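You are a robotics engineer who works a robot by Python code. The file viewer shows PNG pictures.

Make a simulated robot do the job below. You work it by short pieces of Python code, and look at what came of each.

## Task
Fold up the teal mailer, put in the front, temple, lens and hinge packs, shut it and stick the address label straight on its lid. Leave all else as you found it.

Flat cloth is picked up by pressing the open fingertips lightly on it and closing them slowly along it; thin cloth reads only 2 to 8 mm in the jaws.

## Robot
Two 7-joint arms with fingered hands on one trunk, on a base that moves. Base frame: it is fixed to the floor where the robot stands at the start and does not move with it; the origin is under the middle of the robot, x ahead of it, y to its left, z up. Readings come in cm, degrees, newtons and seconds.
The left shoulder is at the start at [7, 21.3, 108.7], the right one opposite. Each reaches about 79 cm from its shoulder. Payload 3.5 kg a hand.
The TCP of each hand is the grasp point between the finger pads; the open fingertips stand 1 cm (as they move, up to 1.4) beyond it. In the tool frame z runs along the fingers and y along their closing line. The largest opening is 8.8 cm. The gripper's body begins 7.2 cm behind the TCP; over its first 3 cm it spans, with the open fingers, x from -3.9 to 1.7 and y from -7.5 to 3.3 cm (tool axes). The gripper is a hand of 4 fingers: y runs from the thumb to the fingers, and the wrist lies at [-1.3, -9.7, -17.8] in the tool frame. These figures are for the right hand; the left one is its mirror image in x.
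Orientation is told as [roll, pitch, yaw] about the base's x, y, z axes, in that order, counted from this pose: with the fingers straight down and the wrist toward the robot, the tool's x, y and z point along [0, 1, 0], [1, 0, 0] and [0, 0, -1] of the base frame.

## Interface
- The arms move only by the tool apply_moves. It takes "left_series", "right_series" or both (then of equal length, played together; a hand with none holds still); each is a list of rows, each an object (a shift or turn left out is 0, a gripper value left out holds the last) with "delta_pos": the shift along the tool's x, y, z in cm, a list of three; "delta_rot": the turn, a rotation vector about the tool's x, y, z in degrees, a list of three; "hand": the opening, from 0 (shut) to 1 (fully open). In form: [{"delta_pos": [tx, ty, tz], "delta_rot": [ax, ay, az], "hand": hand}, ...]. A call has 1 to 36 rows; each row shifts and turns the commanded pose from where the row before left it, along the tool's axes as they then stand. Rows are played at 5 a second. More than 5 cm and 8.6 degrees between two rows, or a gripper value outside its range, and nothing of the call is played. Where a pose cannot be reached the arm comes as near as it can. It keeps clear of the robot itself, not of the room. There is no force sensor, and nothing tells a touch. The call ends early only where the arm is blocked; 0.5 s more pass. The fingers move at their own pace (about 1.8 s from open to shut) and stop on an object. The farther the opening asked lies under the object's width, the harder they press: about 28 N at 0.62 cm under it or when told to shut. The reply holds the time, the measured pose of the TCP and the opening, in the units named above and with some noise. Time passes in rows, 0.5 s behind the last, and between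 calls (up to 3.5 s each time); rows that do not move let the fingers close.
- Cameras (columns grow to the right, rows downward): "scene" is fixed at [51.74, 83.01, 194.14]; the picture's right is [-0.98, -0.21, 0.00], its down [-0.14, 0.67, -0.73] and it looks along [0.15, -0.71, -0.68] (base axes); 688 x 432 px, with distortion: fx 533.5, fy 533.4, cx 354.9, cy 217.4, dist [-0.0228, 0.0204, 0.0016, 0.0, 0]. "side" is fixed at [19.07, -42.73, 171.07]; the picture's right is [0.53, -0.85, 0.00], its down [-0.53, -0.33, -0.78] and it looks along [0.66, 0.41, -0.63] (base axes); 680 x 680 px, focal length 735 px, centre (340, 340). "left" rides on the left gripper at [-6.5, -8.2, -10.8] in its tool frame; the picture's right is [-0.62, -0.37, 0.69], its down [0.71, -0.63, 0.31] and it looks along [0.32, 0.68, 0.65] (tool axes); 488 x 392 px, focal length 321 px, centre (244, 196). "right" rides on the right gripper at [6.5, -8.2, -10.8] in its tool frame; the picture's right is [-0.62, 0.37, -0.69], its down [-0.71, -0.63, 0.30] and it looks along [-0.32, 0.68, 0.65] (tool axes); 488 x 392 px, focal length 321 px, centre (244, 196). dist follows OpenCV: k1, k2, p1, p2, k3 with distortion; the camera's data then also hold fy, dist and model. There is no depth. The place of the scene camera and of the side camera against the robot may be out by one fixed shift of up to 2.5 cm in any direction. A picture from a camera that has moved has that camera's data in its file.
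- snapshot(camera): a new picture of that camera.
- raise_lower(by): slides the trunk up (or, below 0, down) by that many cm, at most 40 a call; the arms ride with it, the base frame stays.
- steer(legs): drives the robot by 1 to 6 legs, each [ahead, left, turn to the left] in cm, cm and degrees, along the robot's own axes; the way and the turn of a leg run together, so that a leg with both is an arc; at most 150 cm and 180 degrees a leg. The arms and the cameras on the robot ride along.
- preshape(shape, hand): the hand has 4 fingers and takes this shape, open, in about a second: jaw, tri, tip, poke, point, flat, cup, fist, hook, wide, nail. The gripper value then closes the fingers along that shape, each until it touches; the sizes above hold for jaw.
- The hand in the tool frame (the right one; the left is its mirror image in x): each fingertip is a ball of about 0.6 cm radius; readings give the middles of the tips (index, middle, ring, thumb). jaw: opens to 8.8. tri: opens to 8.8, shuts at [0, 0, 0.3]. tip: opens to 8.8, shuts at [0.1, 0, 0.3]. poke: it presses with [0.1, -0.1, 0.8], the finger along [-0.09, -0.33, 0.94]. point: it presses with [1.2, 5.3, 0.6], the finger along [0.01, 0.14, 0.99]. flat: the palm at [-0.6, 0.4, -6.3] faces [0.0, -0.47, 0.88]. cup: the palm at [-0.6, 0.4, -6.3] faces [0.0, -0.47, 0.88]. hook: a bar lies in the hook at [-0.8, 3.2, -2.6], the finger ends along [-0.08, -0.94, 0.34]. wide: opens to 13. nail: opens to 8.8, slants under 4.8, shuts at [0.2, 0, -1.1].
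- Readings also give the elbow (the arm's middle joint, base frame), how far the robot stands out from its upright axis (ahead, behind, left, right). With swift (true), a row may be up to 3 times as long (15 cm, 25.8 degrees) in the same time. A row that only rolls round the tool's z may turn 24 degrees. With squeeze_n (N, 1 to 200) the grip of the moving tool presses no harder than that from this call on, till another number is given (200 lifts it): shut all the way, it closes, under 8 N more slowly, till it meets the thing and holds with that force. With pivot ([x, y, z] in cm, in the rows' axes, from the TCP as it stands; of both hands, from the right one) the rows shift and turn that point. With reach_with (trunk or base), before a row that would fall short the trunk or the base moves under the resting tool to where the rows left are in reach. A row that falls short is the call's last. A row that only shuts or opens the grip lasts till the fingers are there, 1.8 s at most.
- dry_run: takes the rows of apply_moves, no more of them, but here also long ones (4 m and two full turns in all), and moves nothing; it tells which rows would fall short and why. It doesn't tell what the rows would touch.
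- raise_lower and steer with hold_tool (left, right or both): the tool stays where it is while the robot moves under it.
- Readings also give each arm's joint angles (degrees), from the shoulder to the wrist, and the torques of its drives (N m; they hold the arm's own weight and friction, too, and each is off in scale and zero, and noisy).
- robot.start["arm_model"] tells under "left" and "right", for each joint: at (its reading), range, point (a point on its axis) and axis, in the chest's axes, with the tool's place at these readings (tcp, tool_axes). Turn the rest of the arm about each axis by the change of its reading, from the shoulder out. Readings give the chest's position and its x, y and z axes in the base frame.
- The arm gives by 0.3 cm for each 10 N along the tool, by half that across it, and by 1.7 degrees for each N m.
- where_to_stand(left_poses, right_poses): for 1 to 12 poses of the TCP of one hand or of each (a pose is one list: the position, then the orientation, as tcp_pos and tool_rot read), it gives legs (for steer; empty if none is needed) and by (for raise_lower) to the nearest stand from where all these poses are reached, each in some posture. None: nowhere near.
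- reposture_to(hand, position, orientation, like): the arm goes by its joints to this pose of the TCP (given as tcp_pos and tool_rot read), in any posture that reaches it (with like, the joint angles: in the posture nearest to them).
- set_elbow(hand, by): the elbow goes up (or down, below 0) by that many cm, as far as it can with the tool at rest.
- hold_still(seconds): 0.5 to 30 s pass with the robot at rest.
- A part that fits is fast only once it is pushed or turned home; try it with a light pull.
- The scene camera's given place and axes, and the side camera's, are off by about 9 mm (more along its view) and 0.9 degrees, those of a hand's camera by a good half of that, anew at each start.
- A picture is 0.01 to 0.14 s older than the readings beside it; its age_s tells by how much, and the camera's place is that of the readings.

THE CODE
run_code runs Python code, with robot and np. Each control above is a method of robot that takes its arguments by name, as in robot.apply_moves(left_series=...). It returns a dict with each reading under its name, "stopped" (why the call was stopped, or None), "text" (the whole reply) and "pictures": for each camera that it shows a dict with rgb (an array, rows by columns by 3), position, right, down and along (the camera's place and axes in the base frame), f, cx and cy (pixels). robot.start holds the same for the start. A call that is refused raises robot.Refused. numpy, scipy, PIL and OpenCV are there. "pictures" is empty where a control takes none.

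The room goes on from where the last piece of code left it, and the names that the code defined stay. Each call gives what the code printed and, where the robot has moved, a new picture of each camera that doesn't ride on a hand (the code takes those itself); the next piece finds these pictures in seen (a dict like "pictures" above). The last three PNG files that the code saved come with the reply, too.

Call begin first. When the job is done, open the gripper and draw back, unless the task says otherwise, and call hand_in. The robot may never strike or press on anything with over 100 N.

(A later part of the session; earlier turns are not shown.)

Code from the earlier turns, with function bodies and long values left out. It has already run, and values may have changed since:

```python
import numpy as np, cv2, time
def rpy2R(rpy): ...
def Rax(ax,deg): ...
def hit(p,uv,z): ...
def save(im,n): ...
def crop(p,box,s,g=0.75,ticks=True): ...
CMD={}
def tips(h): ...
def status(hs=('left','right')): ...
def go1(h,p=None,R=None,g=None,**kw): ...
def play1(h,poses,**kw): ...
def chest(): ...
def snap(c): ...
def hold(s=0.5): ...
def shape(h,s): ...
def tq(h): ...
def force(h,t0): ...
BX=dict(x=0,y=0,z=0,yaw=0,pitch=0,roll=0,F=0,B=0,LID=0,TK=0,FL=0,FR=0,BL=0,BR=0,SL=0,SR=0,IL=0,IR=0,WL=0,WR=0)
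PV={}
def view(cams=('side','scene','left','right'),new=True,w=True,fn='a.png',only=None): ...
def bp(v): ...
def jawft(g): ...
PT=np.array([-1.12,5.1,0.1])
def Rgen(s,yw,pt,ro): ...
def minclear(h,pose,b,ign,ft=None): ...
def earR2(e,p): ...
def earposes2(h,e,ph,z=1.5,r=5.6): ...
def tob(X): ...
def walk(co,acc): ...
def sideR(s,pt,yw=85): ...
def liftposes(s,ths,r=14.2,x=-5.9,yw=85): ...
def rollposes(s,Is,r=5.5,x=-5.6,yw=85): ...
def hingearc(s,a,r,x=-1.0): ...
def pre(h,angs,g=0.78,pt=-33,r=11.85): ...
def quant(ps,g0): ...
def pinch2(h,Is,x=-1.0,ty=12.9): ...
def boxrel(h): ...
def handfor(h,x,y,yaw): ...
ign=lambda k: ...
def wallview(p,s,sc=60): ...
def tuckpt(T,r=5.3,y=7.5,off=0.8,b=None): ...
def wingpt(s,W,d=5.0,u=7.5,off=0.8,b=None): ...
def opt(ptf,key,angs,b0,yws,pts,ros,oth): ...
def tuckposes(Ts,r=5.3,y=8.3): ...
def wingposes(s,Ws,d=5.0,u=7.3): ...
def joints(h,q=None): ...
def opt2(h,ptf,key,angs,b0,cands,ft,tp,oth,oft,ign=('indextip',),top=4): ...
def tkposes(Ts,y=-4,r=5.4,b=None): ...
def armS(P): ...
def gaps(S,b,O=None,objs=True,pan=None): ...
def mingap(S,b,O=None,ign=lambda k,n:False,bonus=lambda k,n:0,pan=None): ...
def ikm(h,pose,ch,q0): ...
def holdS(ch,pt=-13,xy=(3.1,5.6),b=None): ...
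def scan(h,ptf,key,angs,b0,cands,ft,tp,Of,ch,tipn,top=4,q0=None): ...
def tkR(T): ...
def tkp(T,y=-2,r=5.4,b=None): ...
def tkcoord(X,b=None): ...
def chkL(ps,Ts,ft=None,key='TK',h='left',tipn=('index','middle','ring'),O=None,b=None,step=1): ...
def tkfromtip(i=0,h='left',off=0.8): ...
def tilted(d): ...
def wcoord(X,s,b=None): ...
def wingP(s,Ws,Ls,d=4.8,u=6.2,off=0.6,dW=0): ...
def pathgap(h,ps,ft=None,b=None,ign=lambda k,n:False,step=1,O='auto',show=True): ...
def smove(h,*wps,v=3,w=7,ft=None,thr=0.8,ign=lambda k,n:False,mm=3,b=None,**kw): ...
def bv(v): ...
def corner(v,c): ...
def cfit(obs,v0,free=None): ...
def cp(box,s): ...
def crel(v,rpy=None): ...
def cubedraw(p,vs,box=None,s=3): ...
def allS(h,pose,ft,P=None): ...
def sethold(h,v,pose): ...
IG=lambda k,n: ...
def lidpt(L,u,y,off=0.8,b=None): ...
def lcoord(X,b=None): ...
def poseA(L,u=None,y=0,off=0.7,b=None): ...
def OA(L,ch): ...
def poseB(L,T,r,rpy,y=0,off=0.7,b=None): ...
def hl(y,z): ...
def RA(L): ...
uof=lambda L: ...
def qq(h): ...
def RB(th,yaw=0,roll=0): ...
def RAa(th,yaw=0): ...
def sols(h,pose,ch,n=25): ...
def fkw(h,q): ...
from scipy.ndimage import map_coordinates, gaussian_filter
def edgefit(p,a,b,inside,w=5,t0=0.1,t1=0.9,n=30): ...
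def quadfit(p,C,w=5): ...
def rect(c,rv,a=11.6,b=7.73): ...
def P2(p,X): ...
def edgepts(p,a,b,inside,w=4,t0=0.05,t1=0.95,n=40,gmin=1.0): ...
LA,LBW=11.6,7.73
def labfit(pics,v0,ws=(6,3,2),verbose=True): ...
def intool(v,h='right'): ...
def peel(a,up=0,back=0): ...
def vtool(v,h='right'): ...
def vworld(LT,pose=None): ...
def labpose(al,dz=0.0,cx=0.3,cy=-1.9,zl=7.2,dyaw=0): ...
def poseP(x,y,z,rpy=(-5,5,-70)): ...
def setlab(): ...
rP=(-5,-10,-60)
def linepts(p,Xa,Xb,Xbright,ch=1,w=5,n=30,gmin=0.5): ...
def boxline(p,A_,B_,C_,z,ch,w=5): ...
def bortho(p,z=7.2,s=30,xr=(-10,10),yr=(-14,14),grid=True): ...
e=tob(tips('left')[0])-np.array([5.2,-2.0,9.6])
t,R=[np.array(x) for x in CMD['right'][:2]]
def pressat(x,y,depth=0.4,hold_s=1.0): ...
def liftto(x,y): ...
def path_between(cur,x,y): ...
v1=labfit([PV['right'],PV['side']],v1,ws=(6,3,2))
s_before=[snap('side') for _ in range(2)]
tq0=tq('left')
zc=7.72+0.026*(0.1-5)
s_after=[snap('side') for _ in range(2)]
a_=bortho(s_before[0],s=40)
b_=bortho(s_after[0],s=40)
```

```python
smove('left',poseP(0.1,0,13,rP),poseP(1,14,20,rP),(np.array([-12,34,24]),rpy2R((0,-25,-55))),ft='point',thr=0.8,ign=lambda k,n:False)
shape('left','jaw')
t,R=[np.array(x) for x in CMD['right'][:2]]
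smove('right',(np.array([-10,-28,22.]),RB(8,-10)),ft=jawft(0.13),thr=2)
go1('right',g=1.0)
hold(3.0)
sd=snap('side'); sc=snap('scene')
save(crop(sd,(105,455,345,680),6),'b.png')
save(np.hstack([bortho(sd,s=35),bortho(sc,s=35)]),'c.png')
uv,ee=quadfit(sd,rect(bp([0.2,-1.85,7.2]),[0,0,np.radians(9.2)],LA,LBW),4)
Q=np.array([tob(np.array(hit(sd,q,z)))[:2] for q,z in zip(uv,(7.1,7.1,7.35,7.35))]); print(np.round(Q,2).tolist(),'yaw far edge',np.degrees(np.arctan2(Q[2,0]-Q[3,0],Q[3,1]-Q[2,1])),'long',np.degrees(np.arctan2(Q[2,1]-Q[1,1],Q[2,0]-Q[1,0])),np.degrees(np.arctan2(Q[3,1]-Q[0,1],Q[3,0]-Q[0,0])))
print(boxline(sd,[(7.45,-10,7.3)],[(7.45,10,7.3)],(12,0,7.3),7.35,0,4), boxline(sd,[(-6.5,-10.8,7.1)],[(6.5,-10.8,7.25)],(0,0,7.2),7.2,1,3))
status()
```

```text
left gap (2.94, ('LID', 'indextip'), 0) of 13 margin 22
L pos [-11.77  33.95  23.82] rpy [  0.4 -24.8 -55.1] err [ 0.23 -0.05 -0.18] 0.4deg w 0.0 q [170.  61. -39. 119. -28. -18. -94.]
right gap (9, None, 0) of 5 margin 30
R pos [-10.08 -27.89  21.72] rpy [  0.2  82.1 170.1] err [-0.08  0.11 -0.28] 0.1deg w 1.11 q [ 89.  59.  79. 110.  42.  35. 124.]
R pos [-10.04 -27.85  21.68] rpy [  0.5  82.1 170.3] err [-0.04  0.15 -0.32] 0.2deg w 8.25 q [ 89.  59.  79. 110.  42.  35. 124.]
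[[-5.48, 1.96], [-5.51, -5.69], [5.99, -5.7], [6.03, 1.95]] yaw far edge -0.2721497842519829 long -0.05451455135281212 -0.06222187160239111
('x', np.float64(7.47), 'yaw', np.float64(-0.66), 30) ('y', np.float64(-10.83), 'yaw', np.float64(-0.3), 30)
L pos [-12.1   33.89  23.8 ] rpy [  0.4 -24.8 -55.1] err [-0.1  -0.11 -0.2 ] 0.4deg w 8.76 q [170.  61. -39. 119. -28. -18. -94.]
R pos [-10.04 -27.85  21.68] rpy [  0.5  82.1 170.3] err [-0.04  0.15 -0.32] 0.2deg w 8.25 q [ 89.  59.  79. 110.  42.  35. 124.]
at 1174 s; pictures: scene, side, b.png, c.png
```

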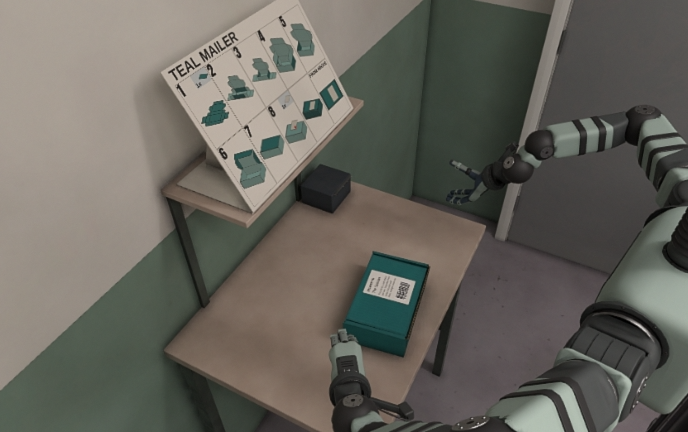

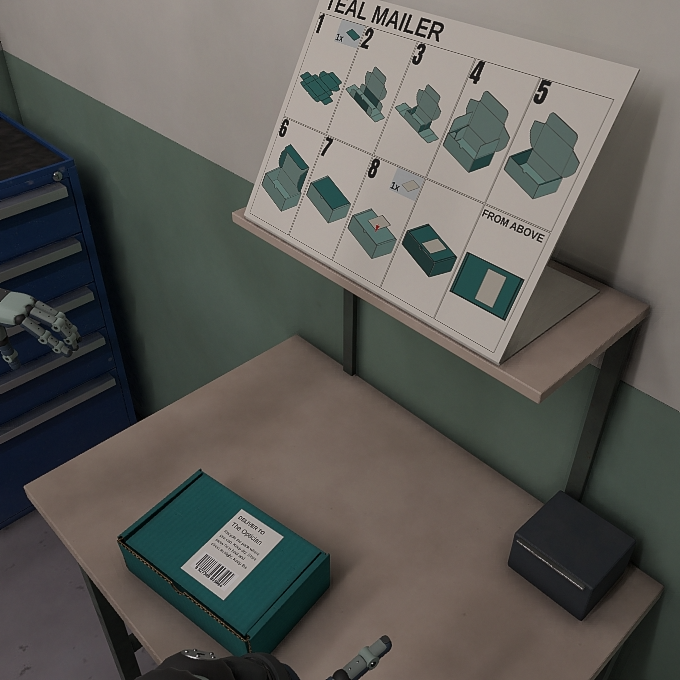

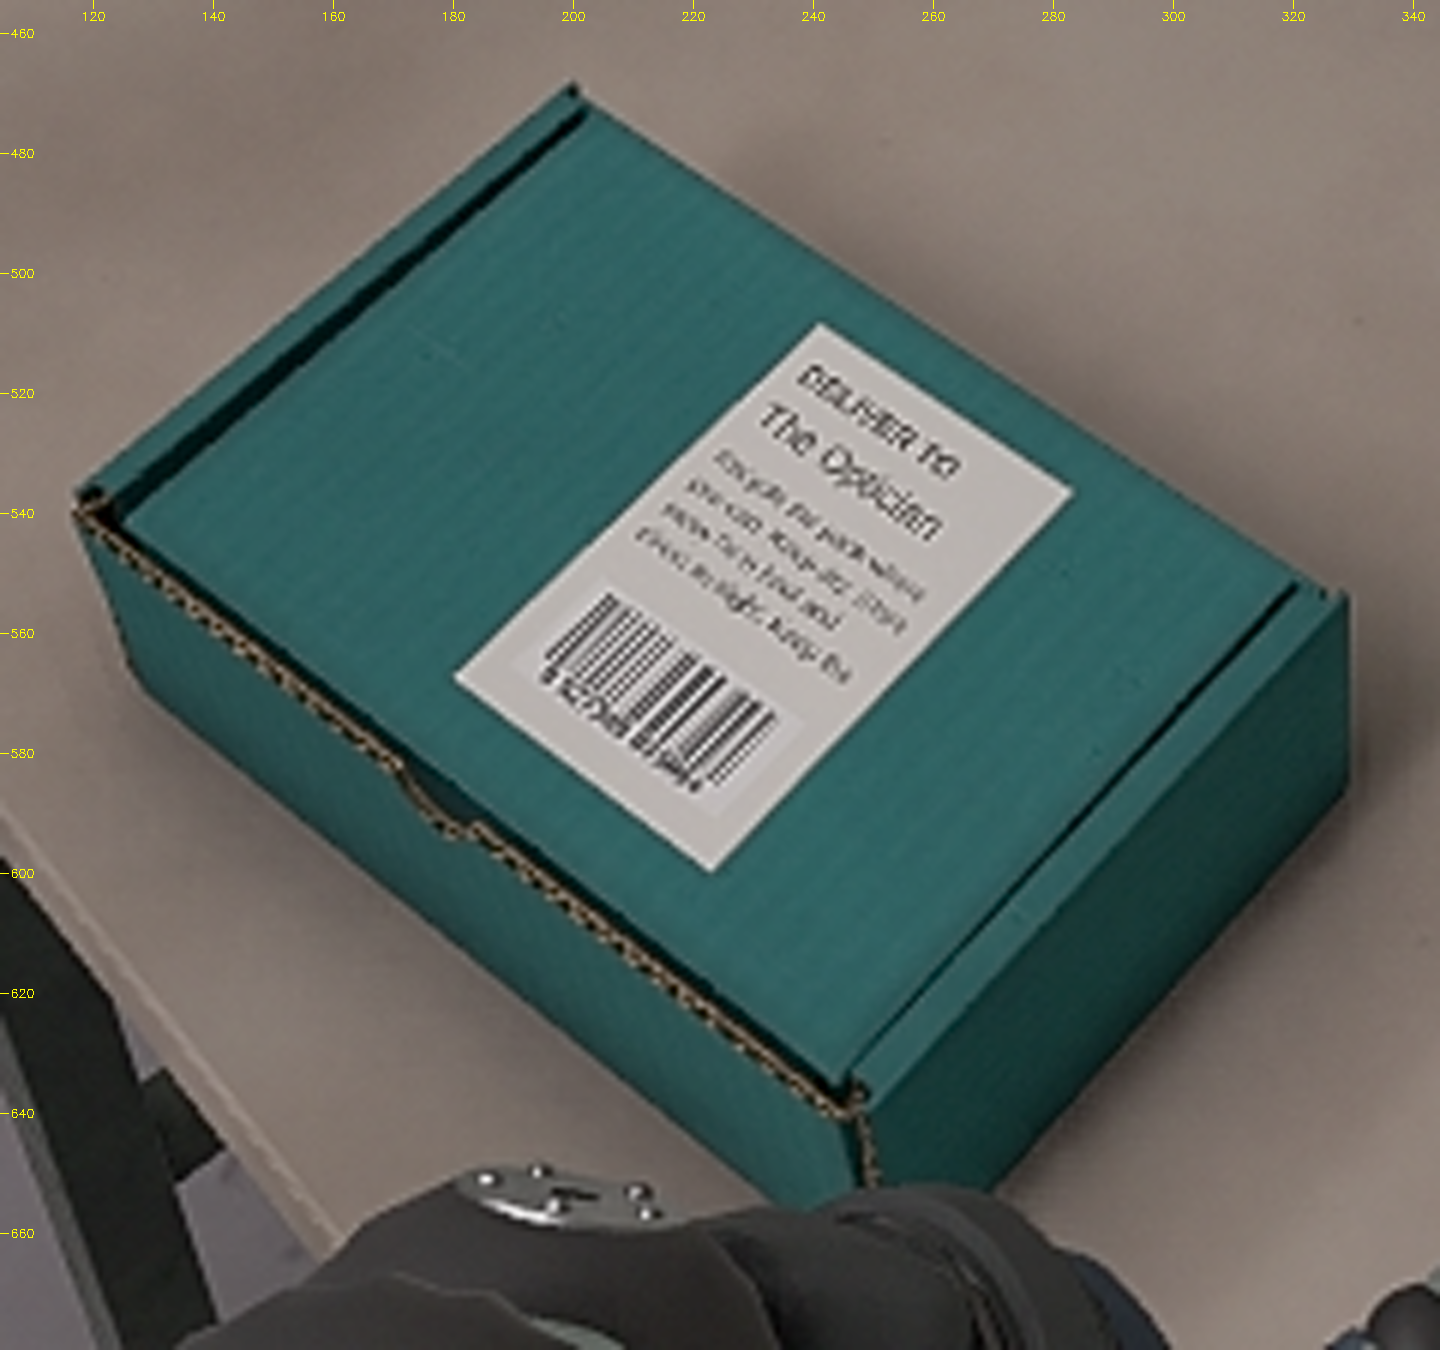

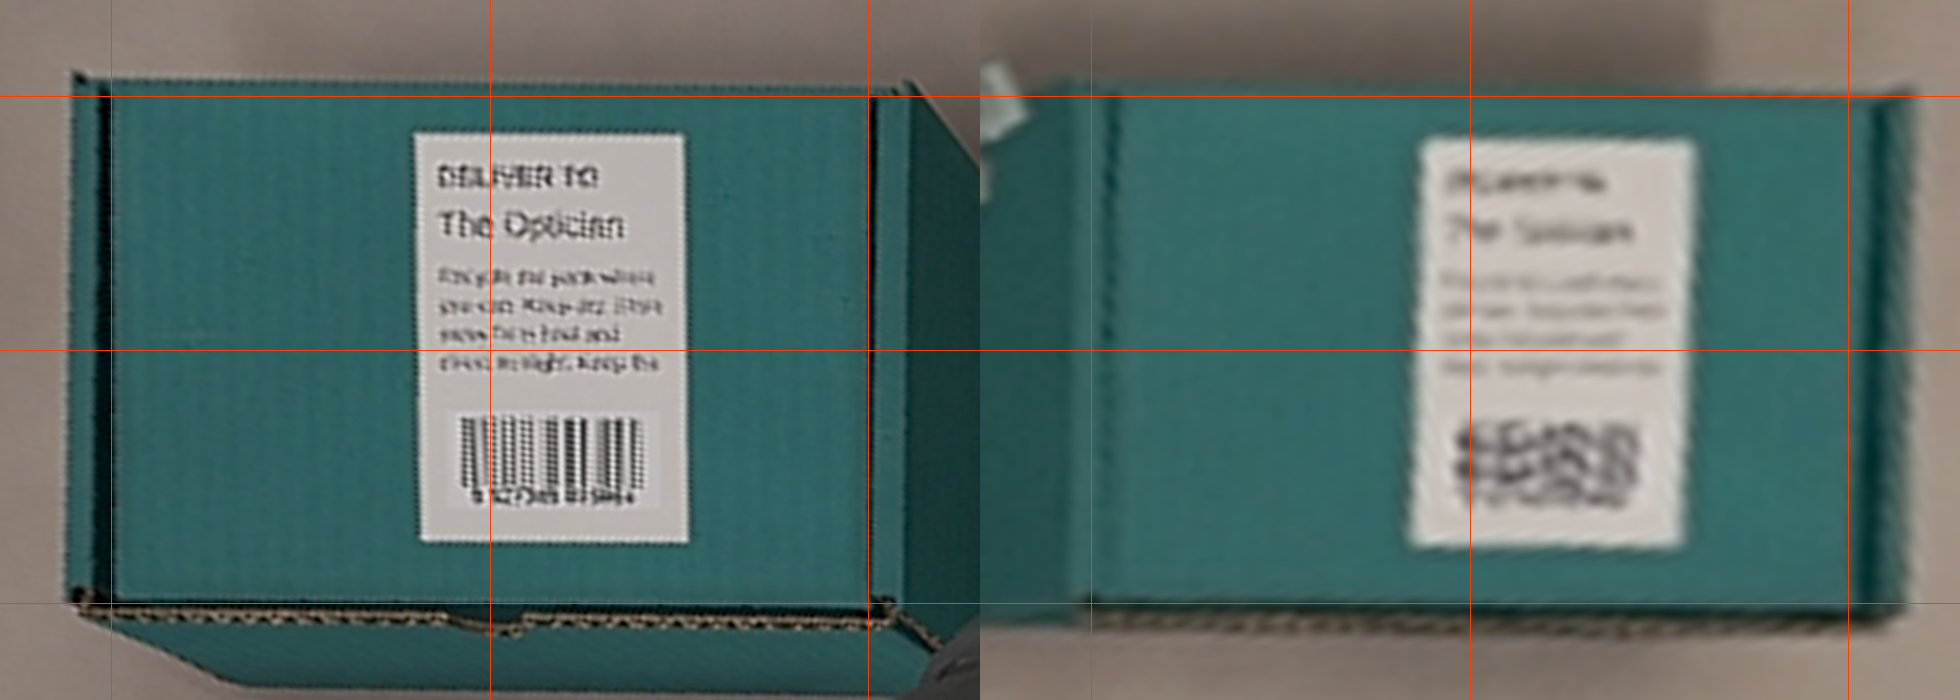

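```python
hold(10.0)
sd2=snap('side'); sc2=snap('scene')
st=robot.start['pictures']
top=np.hstack([st['side']['rgb'],sd2['rgb']]); bot=np.hstack([st['scene']['rgb'],sc2['rgb']])[:,:top.shape[1]]
save(np.vstack([top,bot]),'b.png')
d=np.abs(gaussian_filter(sd2['rgb'].astype(float).mean(2),1)-gaussian_filter(sd['rgb'].astype(float).mean(2),1))[460:640,110:335]; print('box region change max',d.max().round(1))
```

```text
box region change max 1.4
at 1184 s; pictures: scene, side, b.png
```

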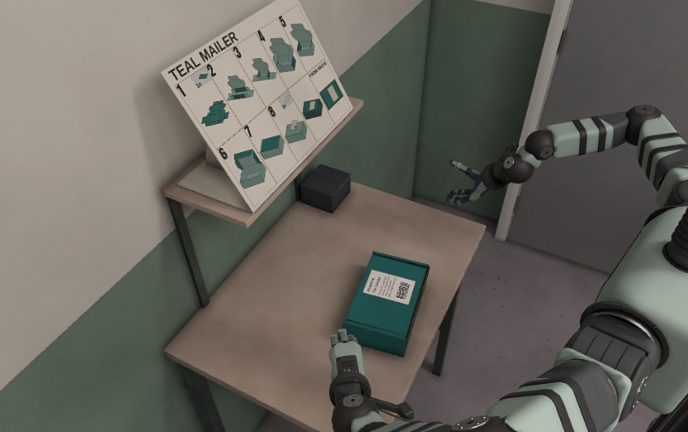

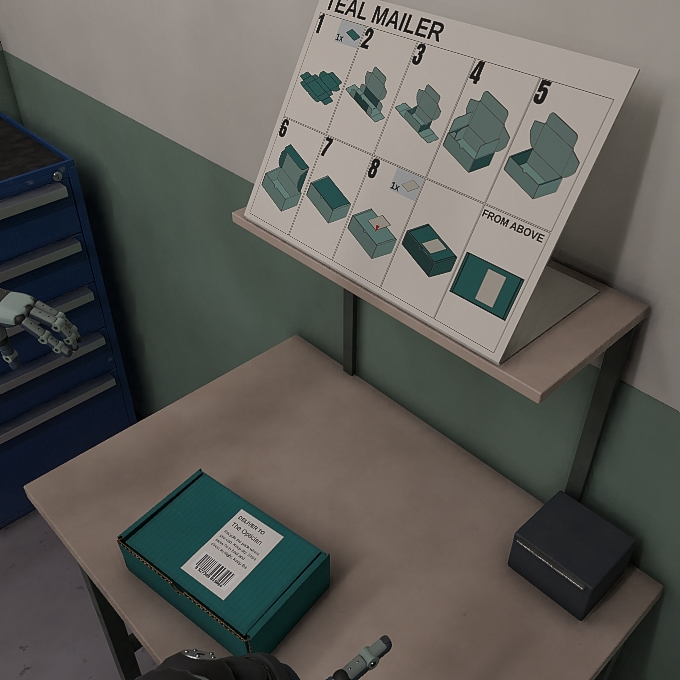

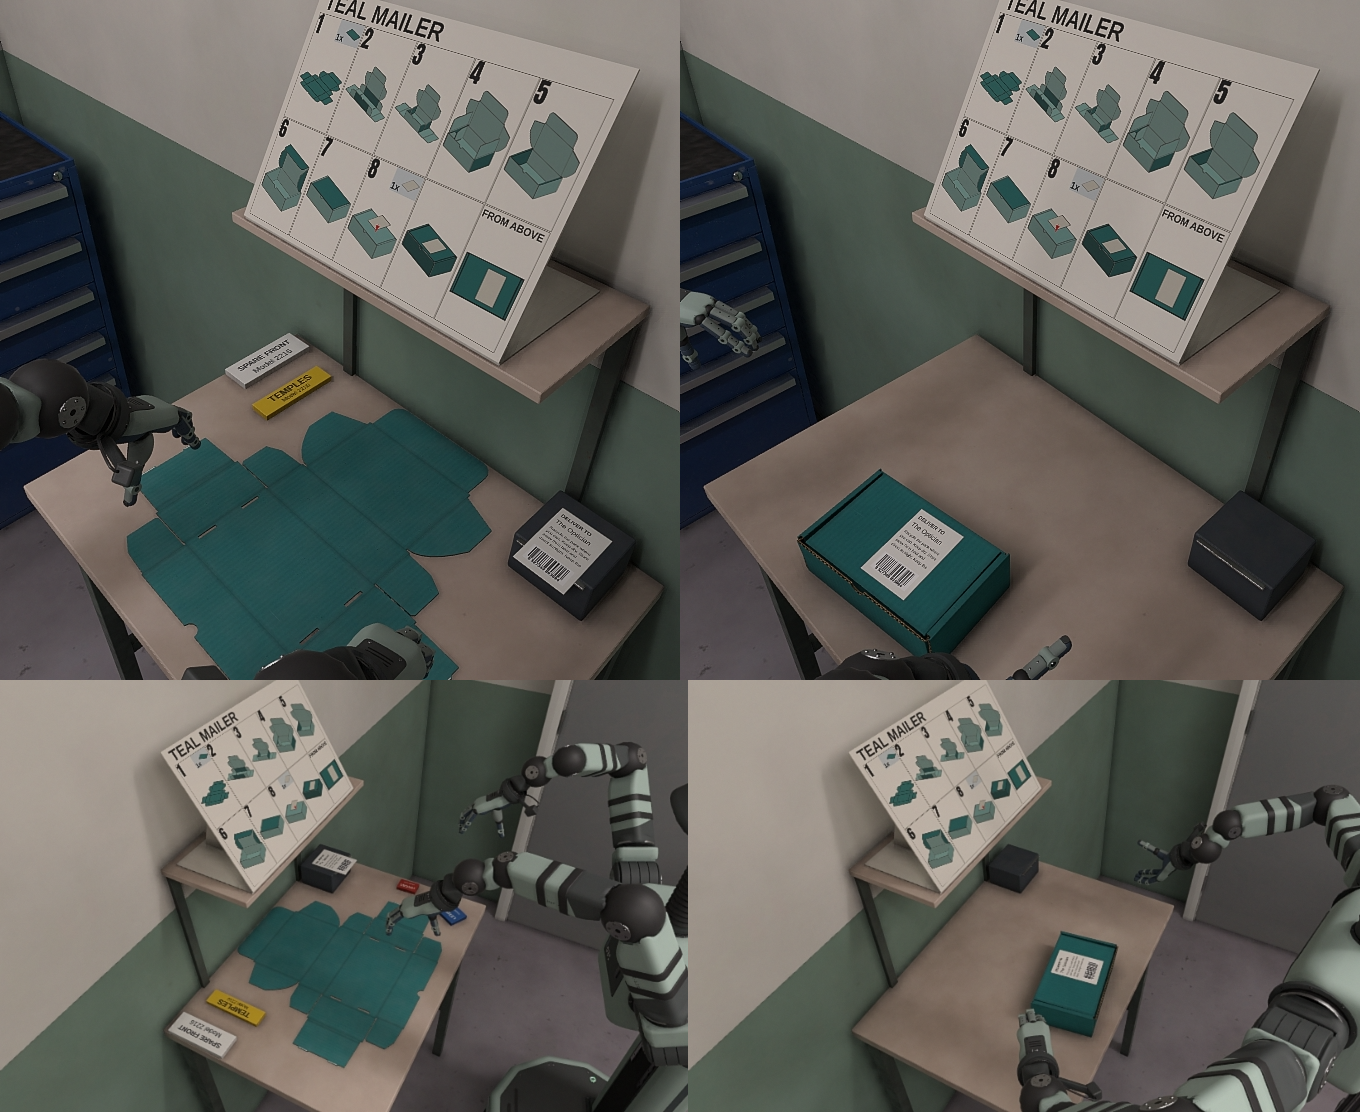

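Request:
hand_in()

```text
Handed in.
```

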